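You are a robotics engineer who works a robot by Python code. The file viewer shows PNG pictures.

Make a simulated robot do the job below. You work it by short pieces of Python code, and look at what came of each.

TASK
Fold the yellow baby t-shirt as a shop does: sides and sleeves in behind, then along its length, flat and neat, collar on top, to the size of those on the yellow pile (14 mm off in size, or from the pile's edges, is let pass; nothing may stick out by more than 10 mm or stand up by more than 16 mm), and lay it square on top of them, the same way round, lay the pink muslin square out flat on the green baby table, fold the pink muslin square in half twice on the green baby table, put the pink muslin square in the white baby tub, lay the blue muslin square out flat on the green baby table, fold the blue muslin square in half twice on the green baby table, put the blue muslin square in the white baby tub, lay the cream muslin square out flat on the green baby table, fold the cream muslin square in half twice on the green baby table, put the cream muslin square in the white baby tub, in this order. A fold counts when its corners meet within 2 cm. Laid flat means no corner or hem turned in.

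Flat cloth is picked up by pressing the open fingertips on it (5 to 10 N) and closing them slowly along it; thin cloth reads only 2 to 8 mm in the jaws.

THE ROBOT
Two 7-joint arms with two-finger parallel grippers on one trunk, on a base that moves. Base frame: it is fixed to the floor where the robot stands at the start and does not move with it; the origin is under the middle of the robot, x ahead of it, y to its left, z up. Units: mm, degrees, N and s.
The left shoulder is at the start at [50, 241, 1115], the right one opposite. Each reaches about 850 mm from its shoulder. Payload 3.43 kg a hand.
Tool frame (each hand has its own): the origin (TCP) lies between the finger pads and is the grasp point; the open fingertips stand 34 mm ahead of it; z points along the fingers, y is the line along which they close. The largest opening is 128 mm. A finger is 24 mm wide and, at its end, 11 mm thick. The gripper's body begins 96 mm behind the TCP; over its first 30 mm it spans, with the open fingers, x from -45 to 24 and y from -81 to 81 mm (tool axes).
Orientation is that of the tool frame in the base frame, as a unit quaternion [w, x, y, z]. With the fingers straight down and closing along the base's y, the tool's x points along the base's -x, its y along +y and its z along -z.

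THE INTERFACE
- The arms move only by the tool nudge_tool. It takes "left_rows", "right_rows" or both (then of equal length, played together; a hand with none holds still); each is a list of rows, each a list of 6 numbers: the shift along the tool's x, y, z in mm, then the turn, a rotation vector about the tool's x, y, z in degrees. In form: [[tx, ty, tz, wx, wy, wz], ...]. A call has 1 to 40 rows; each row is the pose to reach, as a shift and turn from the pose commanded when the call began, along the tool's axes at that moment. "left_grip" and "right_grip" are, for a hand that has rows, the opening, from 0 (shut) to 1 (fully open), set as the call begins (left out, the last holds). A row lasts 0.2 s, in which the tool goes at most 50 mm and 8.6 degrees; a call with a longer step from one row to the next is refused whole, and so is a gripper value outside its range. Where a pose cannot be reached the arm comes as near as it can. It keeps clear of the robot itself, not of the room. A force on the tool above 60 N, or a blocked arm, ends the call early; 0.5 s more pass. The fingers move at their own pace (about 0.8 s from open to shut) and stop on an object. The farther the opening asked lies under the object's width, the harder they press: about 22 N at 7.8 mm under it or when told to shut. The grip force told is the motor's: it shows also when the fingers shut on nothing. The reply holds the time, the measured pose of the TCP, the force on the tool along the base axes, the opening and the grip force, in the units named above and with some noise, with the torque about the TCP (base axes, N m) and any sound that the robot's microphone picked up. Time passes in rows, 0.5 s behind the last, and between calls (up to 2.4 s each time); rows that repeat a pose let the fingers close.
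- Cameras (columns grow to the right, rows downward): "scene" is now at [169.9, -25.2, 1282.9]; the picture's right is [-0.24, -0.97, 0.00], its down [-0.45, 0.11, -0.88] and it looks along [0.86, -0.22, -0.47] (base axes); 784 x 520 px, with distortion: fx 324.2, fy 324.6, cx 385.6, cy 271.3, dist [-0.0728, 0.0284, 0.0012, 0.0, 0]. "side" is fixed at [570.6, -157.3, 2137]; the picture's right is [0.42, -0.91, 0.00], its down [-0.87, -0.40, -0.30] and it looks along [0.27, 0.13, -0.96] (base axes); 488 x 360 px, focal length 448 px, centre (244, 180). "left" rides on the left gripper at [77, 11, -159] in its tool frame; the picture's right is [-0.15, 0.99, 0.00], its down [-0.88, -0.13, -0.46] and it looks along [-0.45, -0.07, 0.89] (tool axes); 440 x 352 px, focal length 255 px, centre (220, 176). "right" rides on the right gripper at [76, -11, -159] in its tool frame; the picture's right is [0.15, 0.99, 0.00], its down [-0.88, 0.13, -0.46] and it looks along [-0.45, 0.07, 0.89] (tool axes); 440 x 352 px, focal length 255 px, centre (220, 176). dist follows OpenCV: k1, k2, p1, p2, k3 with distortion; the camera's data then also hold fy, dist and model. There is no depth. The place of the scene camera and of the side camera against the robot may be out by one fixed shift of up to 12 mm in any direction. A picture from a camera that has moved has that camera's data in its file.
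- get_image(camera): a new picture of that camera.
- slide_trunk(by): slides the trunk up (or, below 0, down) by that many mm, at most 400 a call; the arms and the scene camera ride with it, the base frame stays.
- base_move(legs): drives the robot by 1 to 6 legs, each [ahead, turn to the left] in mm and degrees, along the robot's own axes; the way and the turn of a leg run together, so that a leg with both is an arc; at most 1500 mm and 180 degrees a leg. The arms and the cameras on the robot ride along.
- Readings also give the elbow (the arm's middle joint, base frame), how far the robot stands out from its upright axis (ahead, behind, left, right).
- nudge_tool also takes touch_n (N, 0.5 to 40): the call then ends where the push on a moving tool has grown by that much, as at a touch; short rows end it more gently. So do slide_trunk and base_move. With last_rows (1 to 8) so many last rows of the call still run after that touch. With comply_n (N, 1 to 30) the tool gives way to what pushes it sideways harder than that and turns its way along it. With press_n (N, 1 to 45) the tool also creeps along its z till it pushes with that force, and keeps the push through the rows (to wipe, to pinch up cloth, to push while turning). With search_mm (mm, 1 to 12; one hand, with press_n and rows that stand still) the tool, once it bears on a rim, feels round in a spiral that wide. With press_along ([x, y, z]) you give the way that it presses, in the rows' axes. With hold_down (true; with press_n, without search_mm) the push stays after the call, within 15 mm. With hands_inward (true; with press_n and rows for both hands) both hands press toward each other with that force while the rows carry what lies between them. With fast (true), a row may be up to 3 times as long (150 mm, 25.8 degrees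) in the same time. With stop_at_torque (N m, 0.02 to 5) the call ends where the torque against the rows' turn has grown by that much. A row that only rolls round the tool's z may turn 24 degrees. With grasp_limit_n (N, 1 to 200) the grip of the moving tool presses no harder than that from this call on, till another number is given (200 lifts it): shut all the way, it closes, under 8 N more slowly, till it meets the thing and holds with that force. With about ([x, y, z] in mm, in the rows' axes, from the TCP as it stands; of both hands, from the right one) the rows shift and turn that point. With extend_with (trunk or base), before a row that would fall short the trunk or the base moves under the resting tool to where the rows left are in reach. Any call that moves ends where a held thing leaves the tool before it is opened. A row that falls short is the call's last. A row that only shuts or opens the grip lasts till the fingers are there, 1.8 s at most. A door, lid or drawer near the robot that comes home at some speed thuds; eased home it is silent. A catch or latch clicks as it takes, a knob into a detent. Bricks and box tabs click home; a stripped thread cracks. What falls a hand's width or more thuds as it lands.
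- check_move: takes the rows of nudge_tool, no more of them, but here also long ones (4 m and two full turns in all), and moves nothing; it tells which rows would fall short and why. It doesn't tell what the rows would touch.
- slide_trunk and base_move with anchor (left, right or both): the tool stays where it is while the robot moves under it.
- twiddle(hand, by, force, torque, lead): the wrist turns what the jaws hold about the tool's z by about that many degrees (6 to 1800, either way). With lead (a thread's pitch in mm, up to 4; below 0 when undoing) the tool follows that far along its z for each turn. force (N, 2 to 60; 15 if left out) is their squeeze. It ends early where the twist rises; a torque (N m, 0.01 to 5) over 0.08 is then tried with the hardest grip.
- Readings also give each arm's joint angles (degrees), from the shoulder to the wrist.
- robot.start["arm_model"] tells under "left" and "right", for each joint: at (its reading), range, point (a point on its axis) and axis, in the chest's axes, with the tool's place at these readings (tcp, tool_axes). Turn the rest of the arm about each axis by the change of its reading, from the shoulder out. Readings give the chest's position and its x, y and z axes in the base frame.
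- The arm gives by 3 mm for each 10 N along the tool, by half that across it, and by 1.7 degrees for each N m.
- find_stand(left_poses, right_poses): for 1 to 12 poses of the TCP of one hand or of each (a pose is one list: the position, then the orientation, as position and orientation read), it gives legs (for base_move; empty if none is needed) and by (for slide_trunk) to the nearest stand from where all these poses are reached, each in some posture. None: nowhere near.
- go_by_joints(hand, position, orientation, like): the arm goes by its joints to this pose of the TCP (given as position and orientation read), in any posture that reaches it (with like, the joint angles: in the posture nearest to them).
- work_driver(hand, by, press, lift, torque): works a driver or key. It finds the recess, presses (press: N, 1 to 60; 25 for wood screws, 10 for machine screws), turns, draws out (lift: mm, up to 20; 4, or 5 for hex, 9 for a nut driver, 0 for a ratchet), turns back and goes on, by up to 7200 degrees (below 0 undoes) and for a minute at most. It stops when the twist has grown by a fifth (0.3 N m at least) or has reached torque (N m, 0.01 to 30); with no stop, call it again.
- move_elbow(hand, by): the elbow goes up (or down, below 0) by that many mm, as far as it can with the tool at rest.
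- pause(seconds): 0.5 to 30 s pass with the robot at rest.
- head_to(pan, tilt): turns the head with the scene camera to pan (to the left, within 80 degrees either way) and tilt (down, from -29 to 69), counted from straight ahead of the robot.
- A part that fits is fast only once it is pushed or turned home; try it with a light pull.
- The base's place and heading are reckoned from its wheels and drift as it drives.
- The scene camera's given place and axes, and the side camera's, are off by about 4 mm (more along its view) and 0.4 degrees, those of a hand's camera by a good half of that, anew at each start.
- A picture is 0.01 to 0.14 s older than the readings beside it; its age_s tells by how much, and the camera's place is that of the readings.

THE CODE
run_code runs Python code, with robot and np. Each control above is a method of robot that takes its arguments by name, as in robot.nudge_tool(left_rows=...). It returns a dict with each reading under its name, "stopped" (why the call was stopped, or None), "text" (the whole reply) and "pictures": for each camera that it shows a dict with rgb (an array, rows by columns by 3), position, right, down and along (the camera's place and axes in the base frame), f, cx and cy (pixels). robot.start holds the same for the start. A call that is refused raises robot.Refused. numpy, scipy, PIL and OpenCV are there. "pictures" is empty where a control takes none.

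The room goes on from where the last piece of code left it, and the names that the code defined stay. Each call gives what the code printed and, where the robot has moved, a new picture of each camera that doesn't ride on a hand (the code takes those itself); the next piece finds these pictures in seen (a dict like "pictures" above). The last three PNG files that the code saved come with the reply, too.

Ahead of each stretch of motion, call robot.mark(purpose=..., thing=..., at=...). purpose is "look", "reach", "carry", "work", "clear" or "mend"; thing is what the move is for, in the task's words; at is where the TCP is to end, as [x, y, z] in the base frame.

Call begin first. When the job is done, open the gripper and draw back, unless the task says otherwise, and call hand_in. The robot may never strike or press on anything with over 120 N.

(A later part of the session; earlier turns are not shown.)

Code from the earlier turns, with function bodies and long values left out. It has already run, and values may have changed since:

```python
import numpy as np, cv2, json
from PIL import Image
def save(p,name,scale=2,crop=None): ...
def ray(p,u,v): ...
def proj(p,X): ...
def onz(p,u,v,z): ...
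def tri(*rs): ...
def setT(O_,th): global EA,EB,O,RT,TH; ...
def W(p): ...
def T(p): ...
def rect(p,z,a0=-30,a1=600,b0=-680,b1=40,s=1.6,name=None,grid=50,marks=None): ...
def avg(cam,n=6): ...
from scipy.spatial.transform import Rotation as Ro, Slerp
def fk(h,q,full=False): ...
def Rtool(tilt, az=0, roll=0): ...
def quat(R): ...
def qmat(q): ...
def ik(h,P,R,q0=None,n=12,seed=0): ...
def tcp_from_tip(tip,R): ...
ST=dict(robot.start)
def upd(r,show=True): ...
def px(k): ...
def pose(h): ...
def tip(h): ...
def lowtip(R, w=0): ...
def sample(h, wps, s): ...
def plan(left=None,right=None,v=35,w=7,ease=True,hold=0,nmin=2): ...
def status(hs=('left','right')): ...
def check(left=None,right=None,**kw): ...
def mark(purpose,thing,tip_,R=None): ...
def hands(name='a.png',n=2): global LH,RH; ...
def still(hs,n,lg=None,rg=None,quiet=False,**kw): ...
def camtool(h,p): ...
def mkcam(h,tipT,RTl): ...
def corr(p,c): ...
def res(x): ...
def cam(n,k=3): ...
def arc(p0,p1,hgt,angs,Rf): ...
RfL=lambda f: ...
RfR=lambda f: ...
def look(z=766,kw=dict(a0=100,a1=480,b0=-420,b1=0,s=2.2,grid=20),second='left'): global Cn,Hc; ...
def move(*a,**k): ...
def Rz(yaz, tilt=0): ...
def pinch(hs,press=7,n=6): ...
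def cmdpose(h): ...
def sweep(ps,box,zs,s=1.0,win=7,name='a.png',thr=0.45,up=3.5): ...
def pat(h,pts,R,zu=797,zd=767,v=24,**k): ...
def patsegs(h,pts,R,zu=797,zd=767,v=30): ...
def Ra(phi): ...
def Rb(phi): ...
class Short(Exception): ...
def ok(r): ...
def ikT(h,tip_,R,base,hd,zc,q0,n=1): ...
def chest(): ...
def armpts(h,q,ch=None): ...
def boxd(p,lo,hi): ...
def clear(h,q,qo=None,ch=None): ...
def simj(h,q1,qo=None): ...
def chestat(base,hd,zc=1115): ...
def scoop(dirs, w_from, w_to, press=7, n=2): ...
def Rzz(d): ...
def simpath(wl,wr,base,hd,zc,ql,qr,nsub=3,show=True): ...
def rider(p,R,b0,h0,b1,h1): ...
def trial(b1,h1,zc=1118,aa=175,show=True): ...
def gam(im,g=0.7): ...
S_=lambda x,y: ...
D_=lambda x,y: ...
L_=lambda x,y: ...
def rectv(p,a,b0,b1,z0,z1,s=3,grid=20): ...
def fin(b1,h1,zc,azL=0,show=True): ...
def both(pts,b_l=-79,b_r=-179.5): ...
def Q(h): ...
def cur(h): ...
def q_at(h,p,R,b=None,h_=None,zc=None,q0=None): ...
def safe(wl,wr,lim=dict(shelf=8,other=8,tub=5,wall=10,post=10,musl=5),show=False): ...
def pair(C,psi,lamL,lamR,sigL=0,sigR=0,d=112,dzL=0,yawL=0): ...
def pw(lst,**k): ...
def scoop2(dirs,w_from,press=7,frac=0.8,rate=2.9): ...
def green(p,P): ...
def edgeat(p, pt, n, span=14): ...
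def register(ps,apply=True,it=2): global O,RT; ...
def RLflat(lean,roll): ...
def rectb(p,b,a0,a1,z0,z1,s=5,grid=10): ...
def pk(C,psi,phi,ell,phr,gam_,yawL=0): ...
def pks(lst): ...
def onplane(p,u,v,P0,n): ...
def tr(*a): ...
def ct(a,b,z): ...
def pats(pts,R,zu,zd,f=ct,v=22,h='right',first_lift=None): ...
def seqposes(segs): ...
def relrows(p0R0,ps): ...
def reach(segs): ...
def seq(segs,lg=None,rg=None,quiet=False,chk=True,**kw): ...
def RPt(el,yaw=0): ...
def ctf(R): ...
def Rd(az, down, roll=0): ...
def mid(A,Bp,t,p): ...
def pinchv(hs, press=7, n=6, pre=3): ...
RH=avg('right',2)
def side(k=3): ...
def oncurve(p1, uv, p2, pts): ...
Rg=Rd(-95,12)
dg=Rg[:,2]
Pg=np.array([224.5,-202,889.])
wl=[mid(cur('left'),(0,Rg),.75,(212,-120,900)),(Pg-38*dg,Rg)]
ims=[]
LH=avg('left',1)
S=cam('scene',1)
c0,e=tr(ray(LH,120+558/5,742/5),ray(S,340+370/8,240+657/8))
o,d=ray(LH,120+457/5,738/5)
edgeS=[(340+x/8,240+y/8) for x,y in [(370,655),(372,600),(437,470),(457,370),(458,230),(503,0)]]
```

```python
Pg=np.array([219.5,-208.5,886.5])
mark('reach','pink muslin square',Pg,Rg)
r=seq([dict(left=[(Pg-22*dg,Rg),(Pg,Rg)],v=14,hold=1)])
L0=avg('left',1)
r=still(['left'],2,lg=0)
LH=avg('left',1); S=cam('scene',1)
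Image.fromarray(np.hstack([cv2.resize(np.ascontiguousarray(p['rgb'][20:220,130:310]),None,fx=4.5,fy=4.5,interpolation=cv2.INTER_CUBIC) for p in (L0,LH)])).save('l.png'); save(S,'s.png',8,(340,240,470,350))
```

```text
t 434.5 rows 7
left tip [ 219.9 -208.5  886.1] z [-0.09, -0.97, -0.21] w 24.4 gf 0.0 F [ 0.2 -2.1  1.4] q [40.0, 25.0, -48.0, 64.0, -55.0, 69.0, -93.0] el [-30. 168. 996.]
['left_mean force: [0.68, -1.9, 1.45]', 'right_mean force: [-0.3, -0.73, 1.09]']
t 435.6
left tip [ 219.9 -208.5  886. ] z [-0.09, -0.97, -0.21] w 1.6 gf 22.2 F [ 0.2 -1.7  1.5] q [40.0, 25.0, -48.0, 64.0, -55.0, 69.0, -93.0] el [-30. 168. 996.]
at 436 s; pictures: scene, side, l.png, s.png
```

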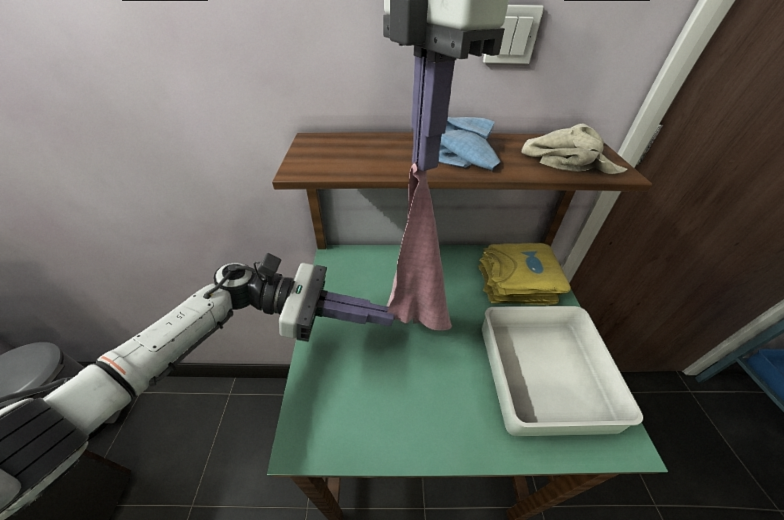

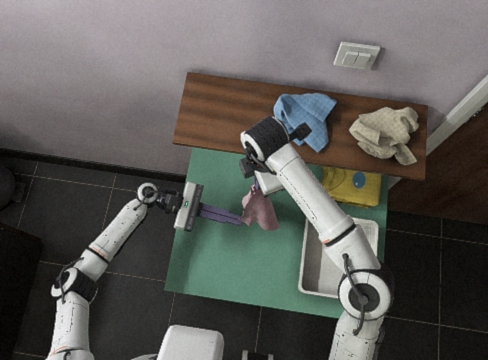

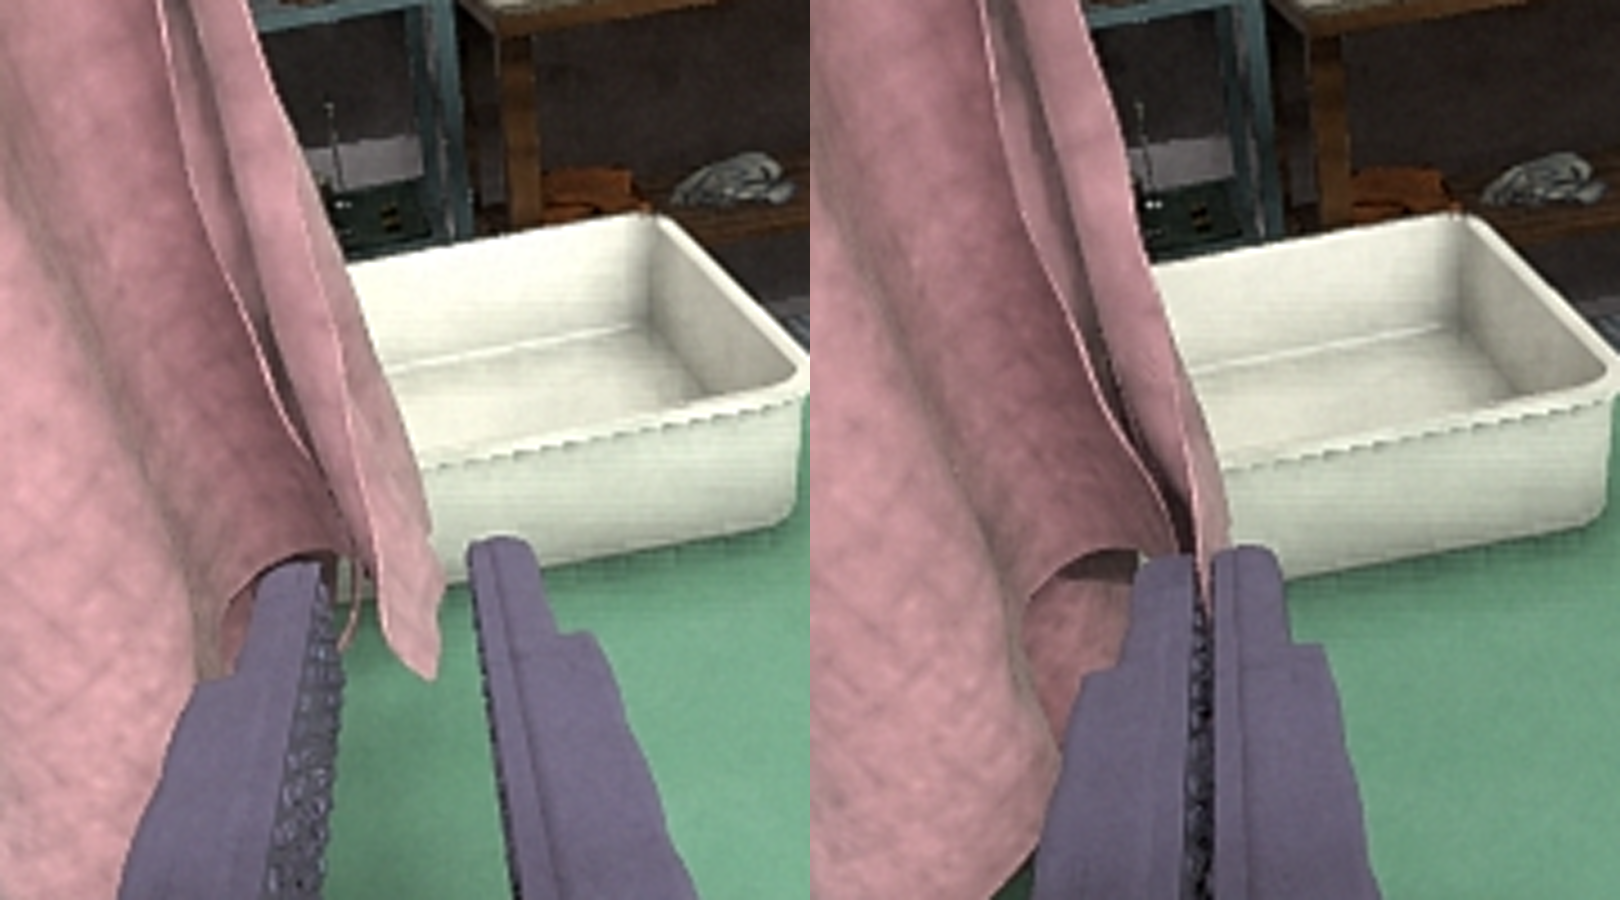

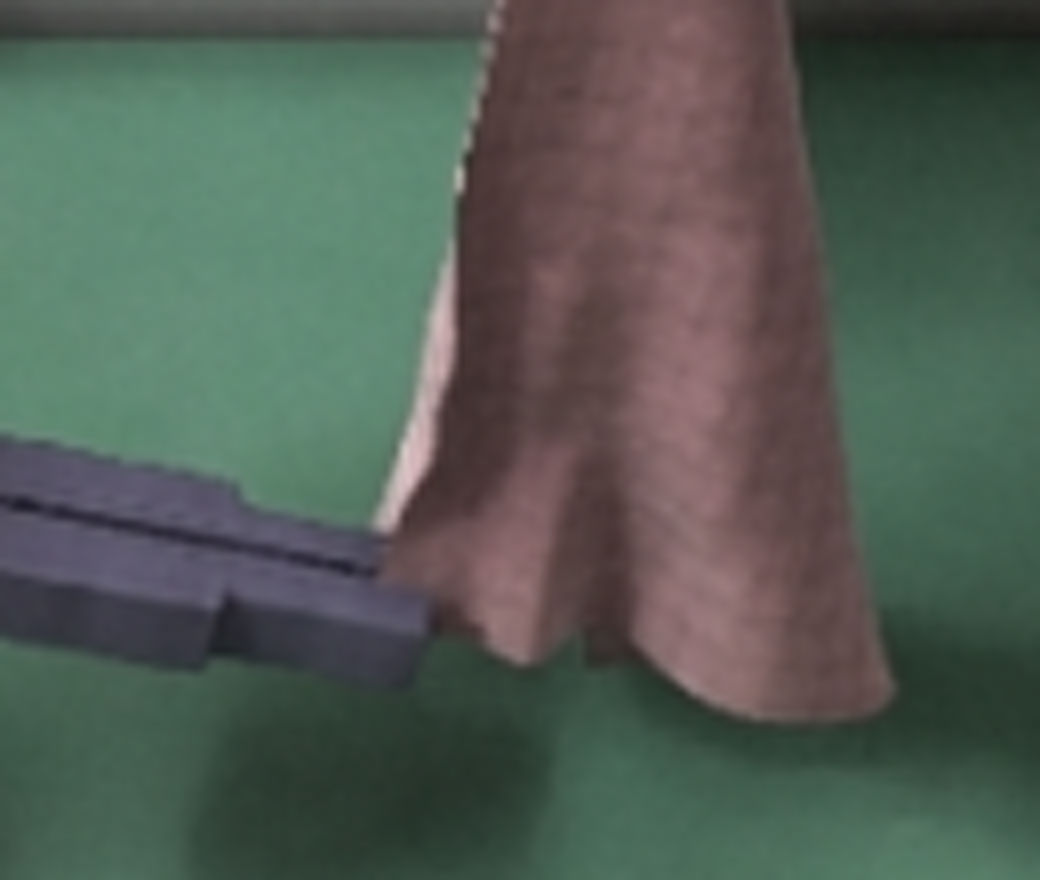

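```python
def spread(Cend,span,RL,RR,n=4,lift=30,slack=6):
    pl,Rl=cur('left'); pr,Rr=cur('right'); C0=(pl+pr)/2; d0=(pr-pl); L0=np.linalg.norm(d0); d0/=L0; d1=np.array([0,-1.,0])
    rv=np.cross(d0,d1); ang=np.arctan2(np.linalg.norm(rv),d0@d1); rv/=np.linalg.norm(rv); wl=[];wr=[]
    for t in np.arange(1,n+1)/n:
        C=C0*(1-t)+np.array(Cend)*t+np.array([0,0,lift*np.sin(np.pi*t)]); d=Ro.from_rotvec(rv*ang*t).apply(d0); L=L0*(1-t)+span*t-slack*np.sin(np.pi*t)
        wl.append(mid((0,Rl),(0,RL),t,C-d*L/2)); wr.append(mid((0,Rr),(0,RR),t,C+d*L/2))
    return wl,wr
wl,wr=spread((45,-200,1075),260,Rb(-18)@Ra(-8)@Rz(180,0),Rb(-18)@Ra(8)@Rz(-180,0))
safe(wl,wr,show=True); print(reach([dict(left=wl,right=wr,v=26,w=6)]))
```

```text
0 0.0 e 0.0 0.0 [ 45  28 -58  64 -46  65 -97] [ 121    6 -106   54  -58   98  106] [85, 106, 190, 105, 222, 227, 245, 210]
0 1.0 e 0.0 0.0 [ 58  46 -68  91 -54  61 -69] [ 127   15 -109   67  -50   99  116] [85, 160, 256, 165, 262, 265, 320, 216]
1 1.0 e 0.0 0.0 [ 78  52 -79 104 -59  69 -47] [ 130   24 -110   80  -45   98  127] [126, 205, 314, 218, 301, 306, 378, 219]
2 1.0 e 0.0 0.0 [100  50 -90 109 -56  81 -32] [ 130   34 -111   95  -43   94  139] [175, 216, 298, 265, 340, 355, 372, 189]
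3 1.0 e 0.0 0.0 [117  41 -99 109 -49  91 -21] [ 127   41 -112  110  -44   87  151] [226, 242, 245, 305, 377, 402, 372, 163]
{'shelf': 81.0, 'musl': 106.0, 'tub': 190.0, 'table': 105.0, 'wall': 222.0, 'post': 227.0, 'pile': 245.0, 'other': 163.0}
(15, 'every row is in reach')
at 436 s; pictures: scene, side
```

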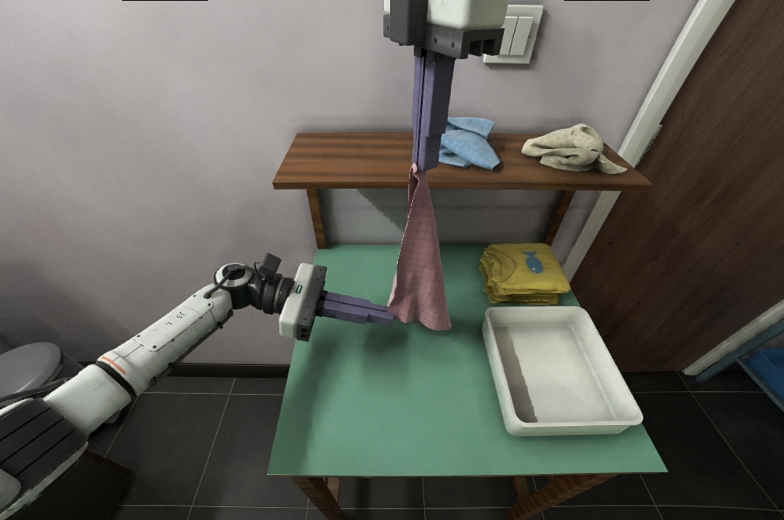

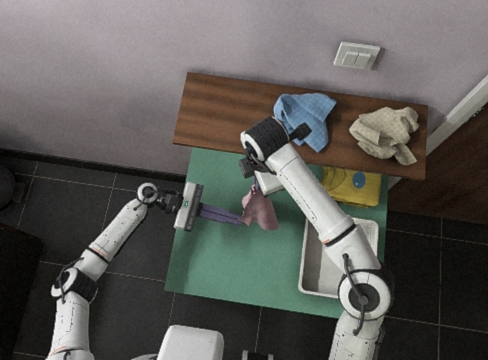

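```python
mark('work','pink muslin square',*wl[-1])
r=seq([dict(left=wl,right=wr,v=24,w=5.5,hold=4)])
hands('h.png',1); S=cam('scene',1); save(S,'s.png',2)
```

```text
t 439.7 rows 20
left tip [  45.7  -70.7 1074.6] z [-0.3, -0.14, -0.94] w 1.6 gf 21.9 F [ 0.5 -1.4  1.1] q [94.0, 39.0, -71.0, 109.0, -60.0, 105.0, -10.0] el [  25.  231. 1228.]
right tip [  44.1 -327.9 1075. ] z [-0.3, 0.14, -0.94] w 1.6 gf 22.3 F [-0.5  0.8  2.2] q [129.0, 41.0, -115.0, 110.0, -42.0, 85.0, 150.0] el [ -33. -620. 1355.]
at 441 s; pictures: scene, side, h.png, s.png
```

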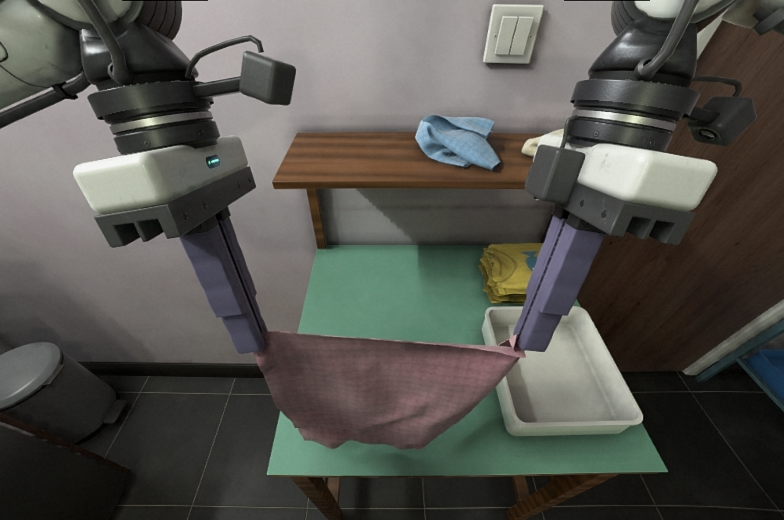

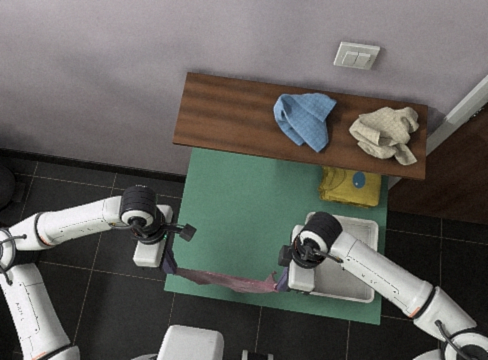

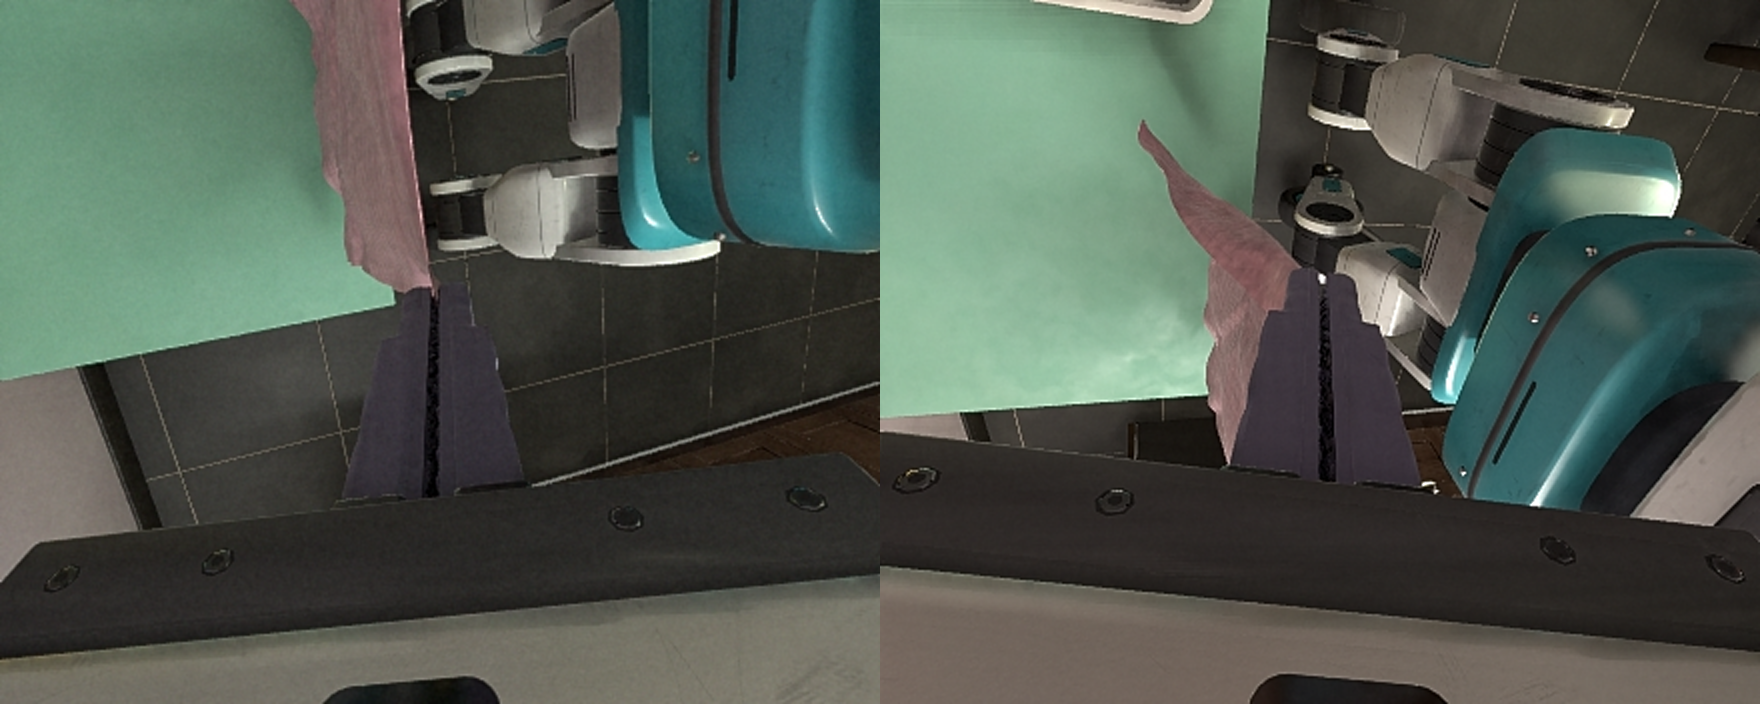

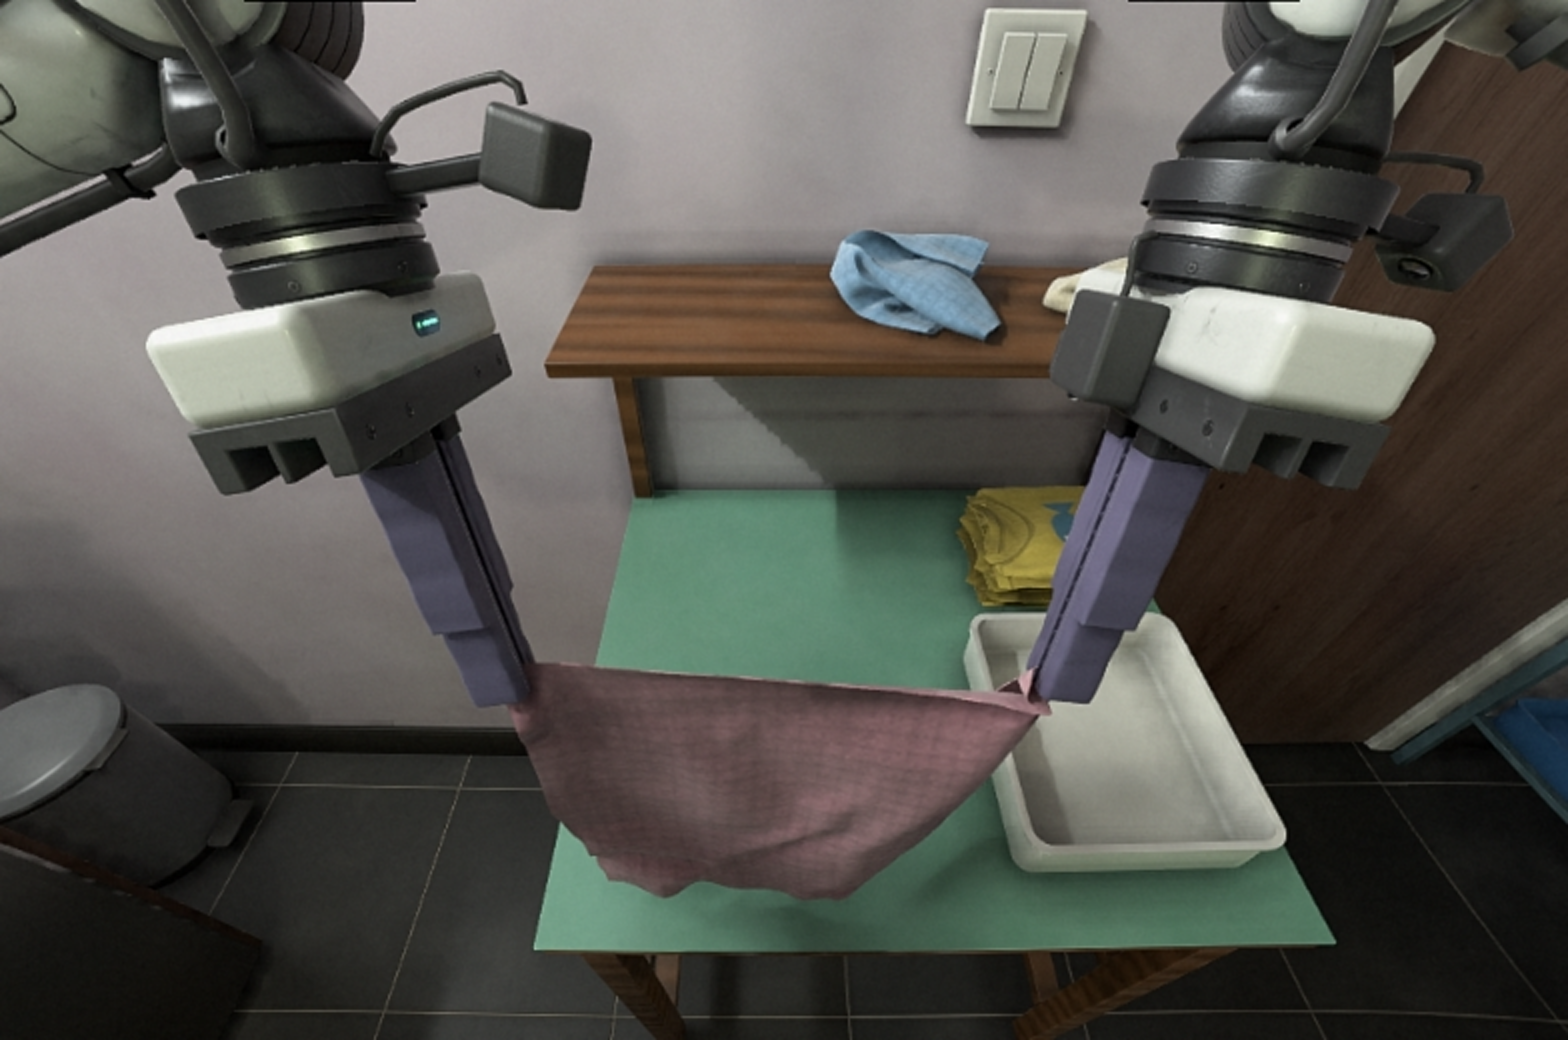

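```python
hands('h.png',1); S=cam('scene',1); D=side(1); save(S,'s.png',12,(480,315,560,375)); save(D,'d.png',8,(150,230,310,320))
print(ST['t'])
```

```text
439.7
at 442 s; pictures: h.png, s.png, d.png
```

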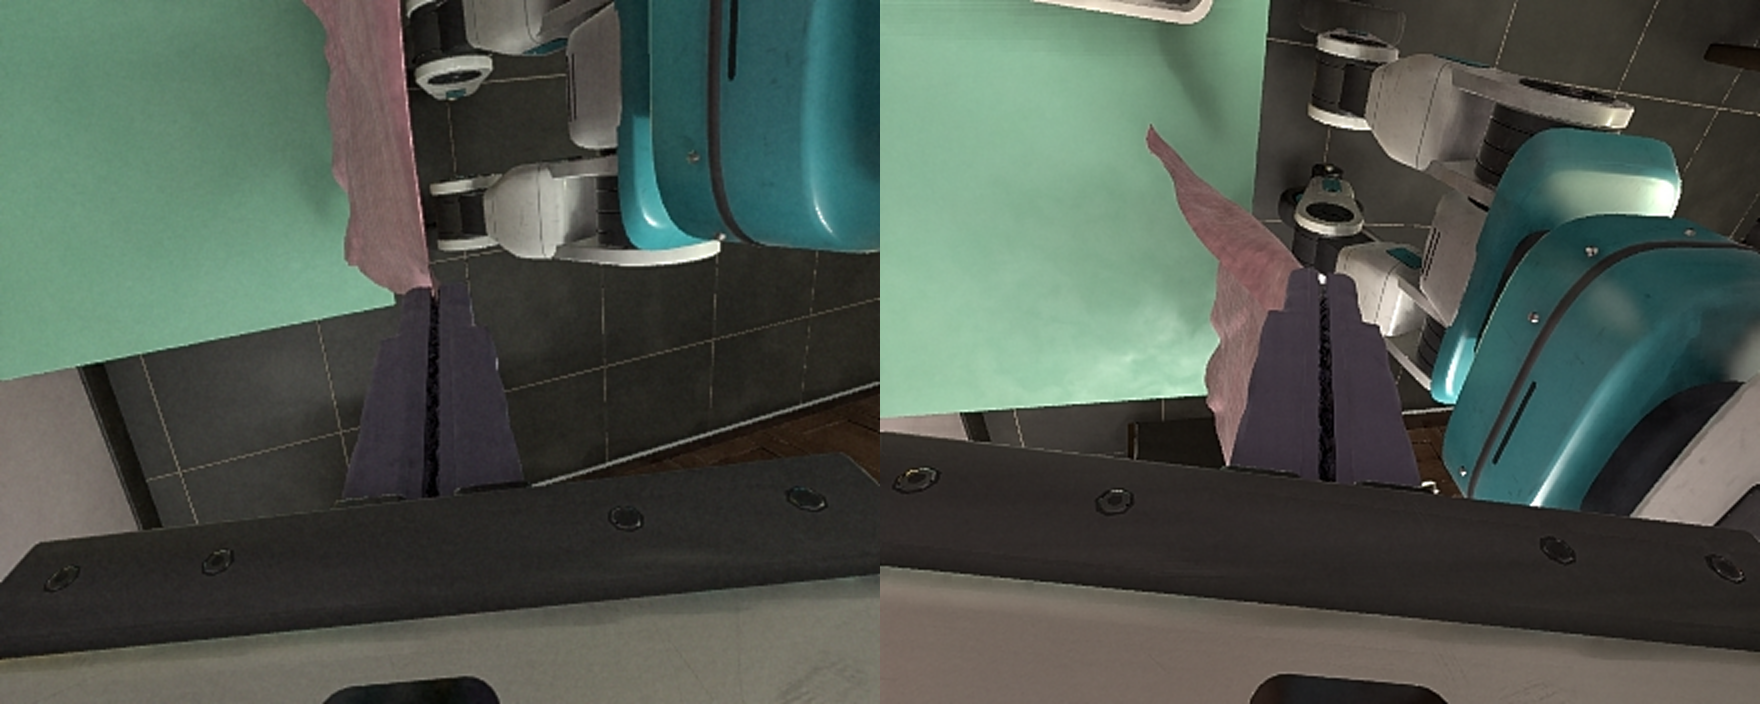

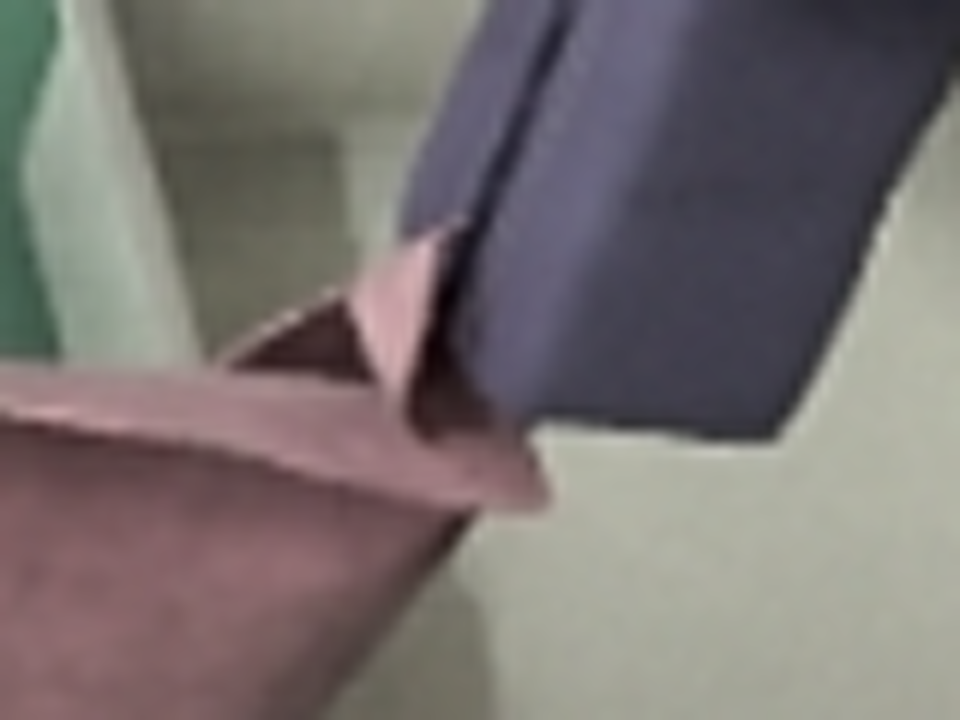

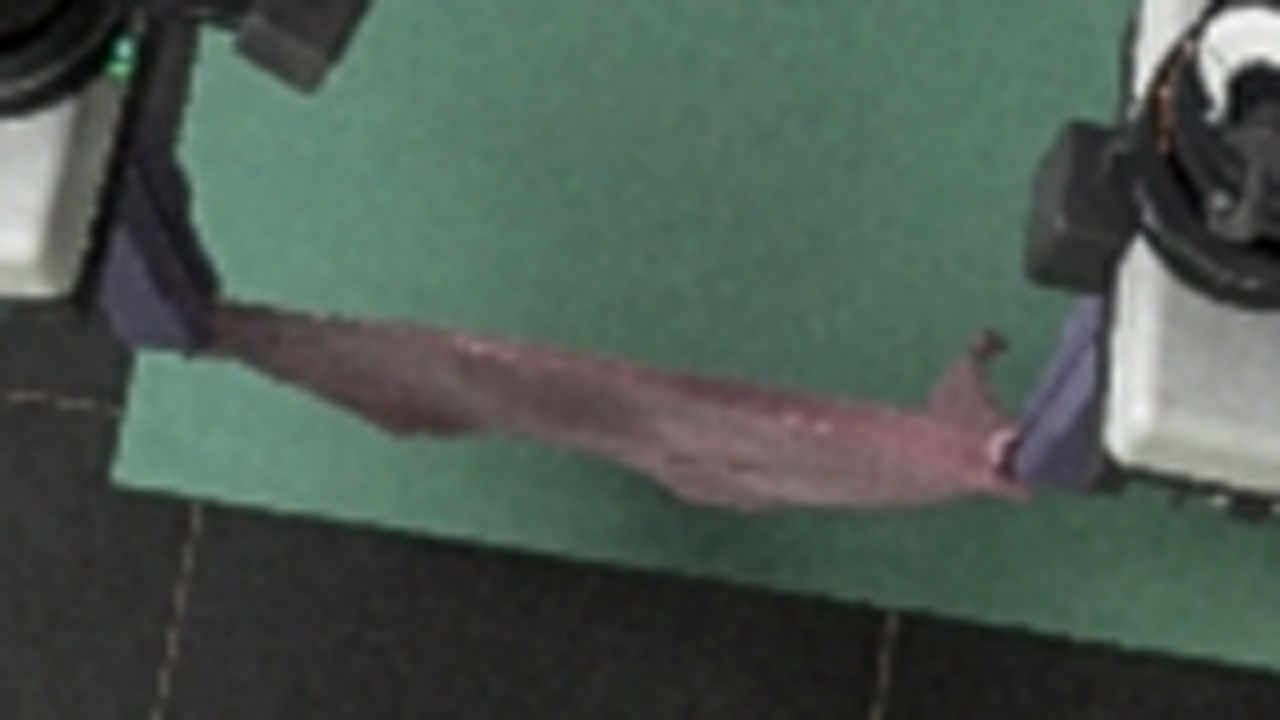

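```python
print(tr(ray(RH,(1152-880)/2,124/2),ray(D,150+992/8,230+330/8)))
def two(a,z,lean,bc=-200,span=260,out=8,yr=-180,yl=180):
    return (np.array([a,bc+span/2,z],float),Rb(lean)@Ra(-out)@Rz(yl,0)),(np.array([a,bc-span/2,z],float),Rb(lean)@Ra(out)@Rz(yr,0))
def twos(l):
    o=[two(*x[:3],**(x[3] if len(x)>3 else {})) for x in l]; return [a for a,b in o],[b for a,b in o]
wl,wr=twos([(-55,1060,-28),(-60,975,-30)])
safe(wl,wr,show=True); print(reach([dict(left=wl,right=wr,v=20,w=6)]))
```

```text
(array([ 102.8, -323.8,  795.3]), array([2.8, 2.8]))
0 0.0 e 0.0 0.0 [117  41 -99 109 -49  91 -20] [ 127   41 -112  110  -44   86  152] [226, 243, 246, 305, 377, 402, 373, 161]
0 1.0 e 0.0 0.0 [111  45 -95 124 -43  88 -10] [ 128   46 -114  124  -37   82  158] [285, 301, 245, 290, 434, 462, 416, 163]
1 1.0 e 0.0 0.0 [ 97  46 -97 126 -56  83 -11] [ 114   46 -116  127  -50   75  159] [257, 272, 174, 206, 431, 432, 357, 163]
{'shelf': 226.0, 'musl': 243.0, 'tub': 174.0, 'table': 206.0, 'wall': 377.0, 'post': 402.0, 'pile': 357.0, 'other': 161.0}
(12, 'every row is in reach')
at 442 s; pictures: scene, side
```

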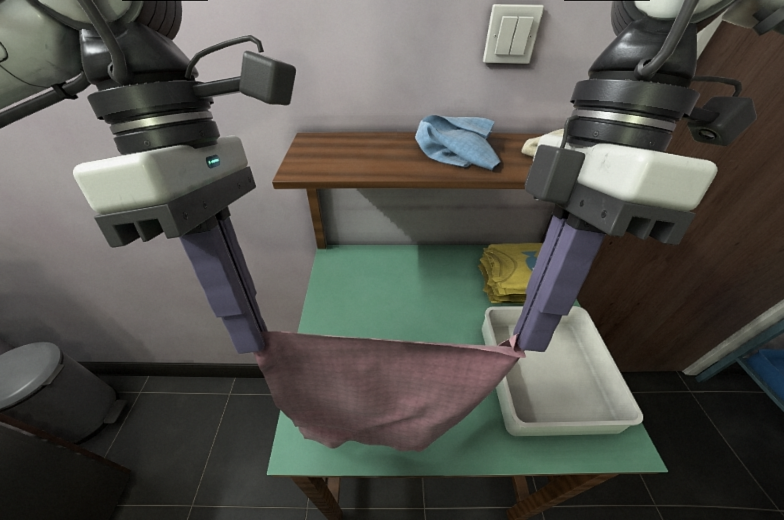

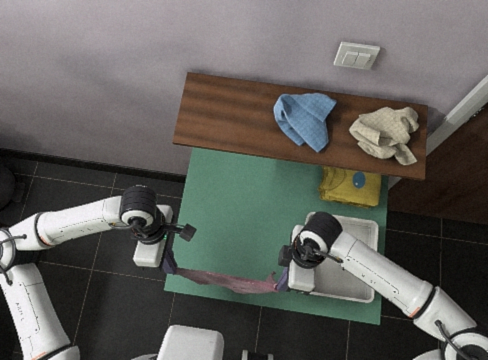

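```python
wl1,wr1=twos([(-50,1062,-28),(-64,1020,-30),(-58,980,-30)])
wl2,wr2=twos([(20,935,-26),(120,865,-18,dict(yr=-190)),(210,805,-8,dict(yr=-200)),(272,778,0,dict(yr=-203,out=4))])
safe(wl1+wl2,wr1+wr2,show=True)
sg=[dict(left=wl1,right=wr1,v=20,w=6),dict(left=wl2,right=wr2,v=24,w=6)]
mark('work','pink muslin square',*wl2[-1])
r=seq(sg)
hands('h.png',1); S=cam('scene',2); rect(S,763,-30,380,-400,20,s=2.2,name='p.png');
```

```text
0 0.0 e 0.0 0.0 [117  41 -99 109 -49  91 -20] [ 127   41 -112  110  -44   86  152] [226, 243, 246, 305, 377, 402, 373, 161]
0 1.0 e 0.0 0.0 [112  45 -95 123 -43  88 -11] [ 128   45 -114  123  -36   83  157] [282, 297, 245, 291, 429, 458, 414, 163]
1 1.0 e 0.0 0.0 [104  46 -96 126 -48  85 -10] [ 122   46 -116  127  -42   78  158] [274, 290, 213, 251, 435, 452, 389, 163]
2 1.0 e 0.0 0.0 [ 98  46 -97 126 -55  83 -11] [ 115   46 -116  126  -49   76  158] [258, 271, 177, 211, 429, 432, 359, 163]
3 1.0 e 0.0 0.0 [  94   41 -100  112  -63   83  -21] [ 104   42 -112  112  -58   78  152] [186, 203, 111, 163, 368, 362, 281, 163]
4 1.0 e 0.0 0.0 [ 85  35 -99  94 -75  81 -32] [  91   36 -107   94  -70   77  154] [105, 132, 56, 95, 302, 285, 184, 160]
5 1.0 e 0.0 0.0 [ 77  29 -95  78 -87  76 -41] [ 79  30 -98  78 -85  75 156] [53, 88, 44, 38, 248, 228, 109, 159]
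6 1.0 e 0.0 0.0 [ 75  21 -95  66 -96  72 -44] [ 72  24 -90  66 -99  75 156] [28, 65, 43, 15, 210, 191, 84, 133]
{'shelf': 28.0, 'musl': 65.0, 'tub': 43.0, 'table': 15.0, 'wall': 210.0, 'post': 191.0, 'pile': 84.0, 'other': 133.0}
t 447.9 rows 29
left tip [272.  -69.7 777.6] z [0.0, -0.07, -1.0] w 1.6 gf 21.6 F [-0.5 -1.4  0.8] q [73.0, 22.0, -92.0, 66.0, -99.0, 74.0, -44.0] el [  56.  145. 1120.]
right tip [ 271.4 -330.   777.2] z [-0.0, 0.08, -1.0] w 1.6 gf 21.8 F [-0.6  0.2  0.2] q [92.0, 17.0, -129.0, 66.0, -66.0, 54.0, 153.0] el [  72. -507. 1206.]
at 448 s; pictures: scene, side, h.png, p.png
```

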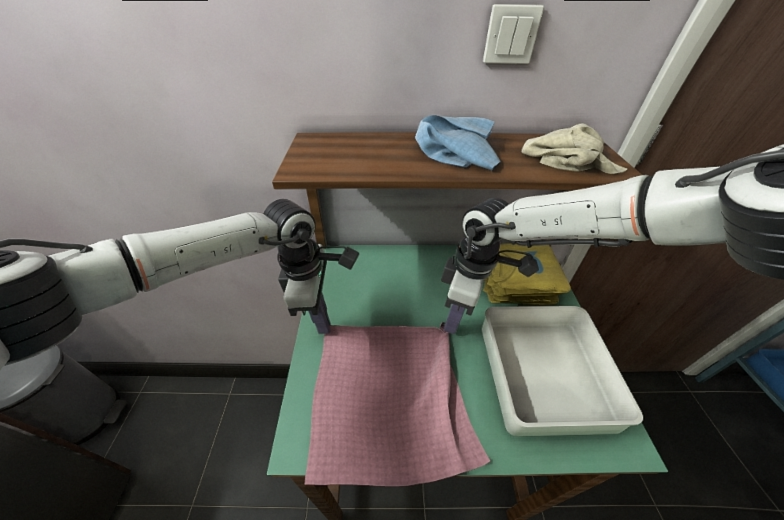

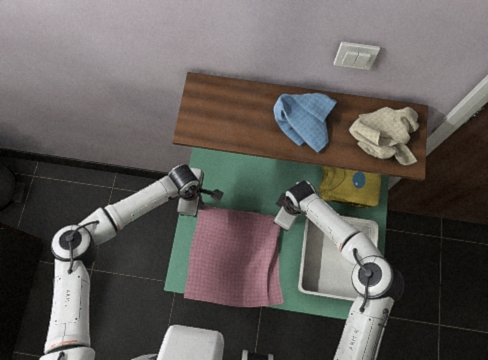

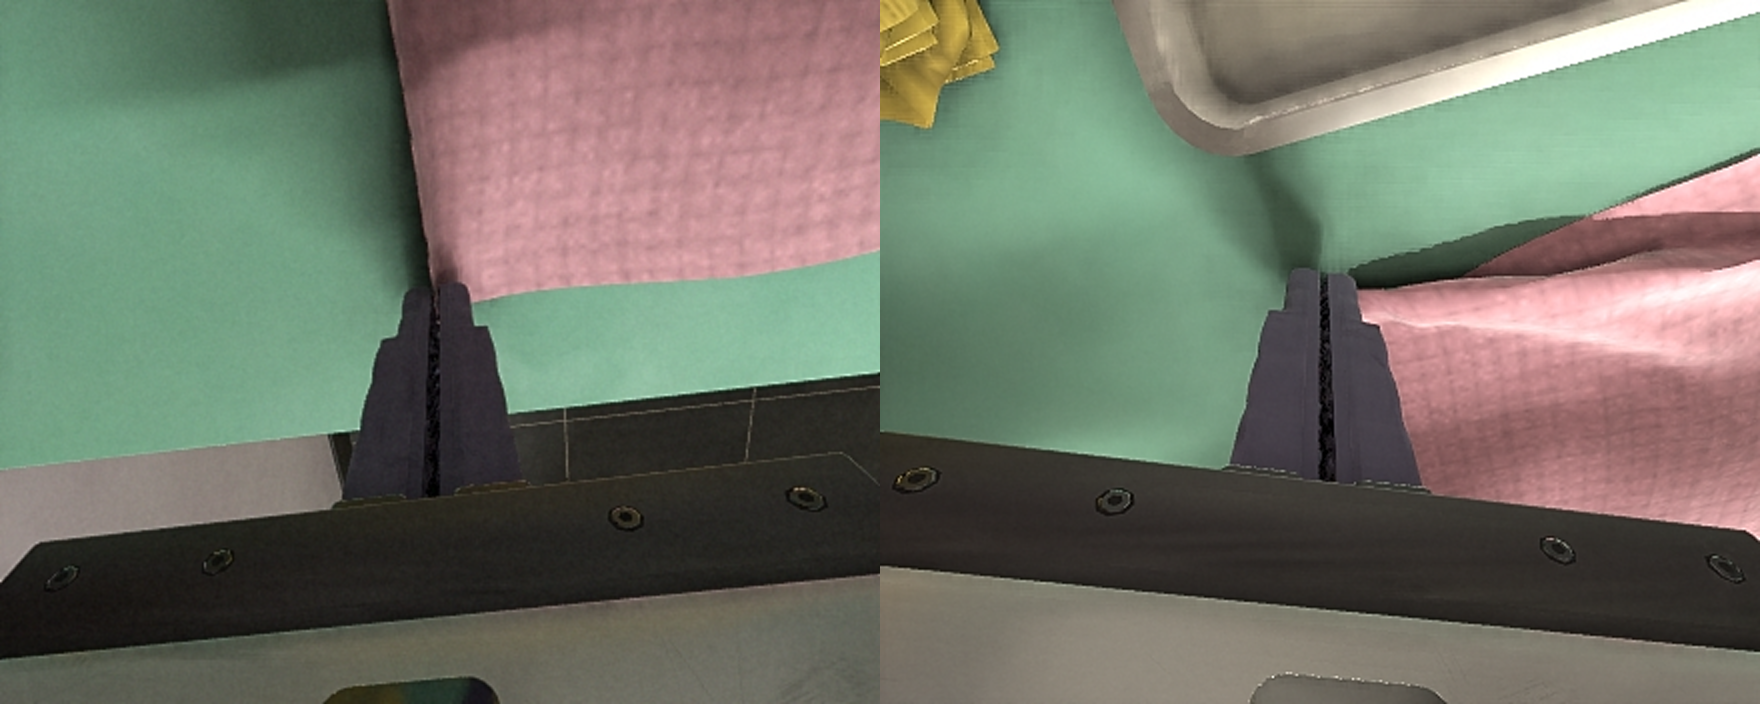

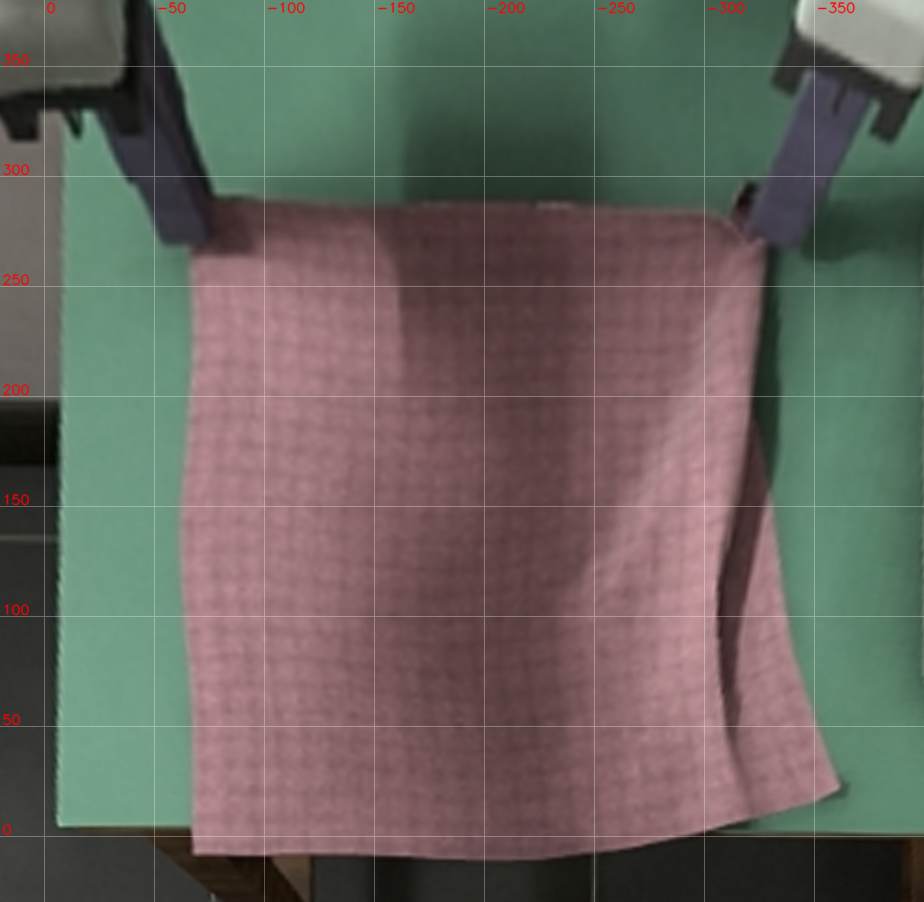

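```python
L=(np.array([295,-66,767.5]),Rb(6)@Ra(-2)@Rz(180,0)); R_=(np.array([298,-328,779.]),Rb(6)@Ra(4)@Rz(-210,0))
safe([L],[R_])
mark('work','pink muslin square',*R_)
r=seq([dict(left=[L],right=[R_],v=10,w=4)])
R2=(np.array([296,-345,815.]),Rb(10)@Ra(4)@Rz(-200,0))
mark('clear','pink muslin square',*R2)
r=seq([dict(right=[(R_[0]+[0,0,1],R_[1])],v=3,hold=1),dict(right=[(R_[0]+[0,-8,12],R_[1]),R2],v=16)],rg=28)
hands('h.png',1); S=cam('scene',2); rect(S,763,-30,380,-400,20,s=2.2,name='p.png');
```

```text
{'shelf': 27.0, 'musl': 65.0, 'tub': 43.0, 'table': 3.0, 'wall': 199.0, 'post': 182.0, 'pile': 83.0, 'other': 123.0}
t 449.2 rows 5
left tip [294.7 -66.3 768.3] z [0.1, -0.04, -0.99] w 1.8 gf 21.8 F [-1.1 -0.8  2.9] q [73.0, 21.0, -93.0, 66.0, -104.0, 70.0, -42.0] el [  57.  142. 1117.]
right tip [ 297.7 -328.8  778.7] z [0.1, 0.07, -0.99] w 1.6 gf 21.9 F [-0.  -0.1 -0.8] q [94.0, 16.0, -132.0, 67.0, -69.0, 48.0, 163.0] el [  73. -503. 1212.]
t 451.9 rows 9
right tip [ 295.9 -346.   815. ] z [0.17, 0.07, -0.98] w 27.6 gf 0.1 F [ 0.3 -0.7 -0.2] q [100.0, 22.0, -131.0, 78.0, -76.0, 47.0, 160.0] el [  61. -535. 1241.]
at 452 s; pictures: scene, side, h.png, p.png
```

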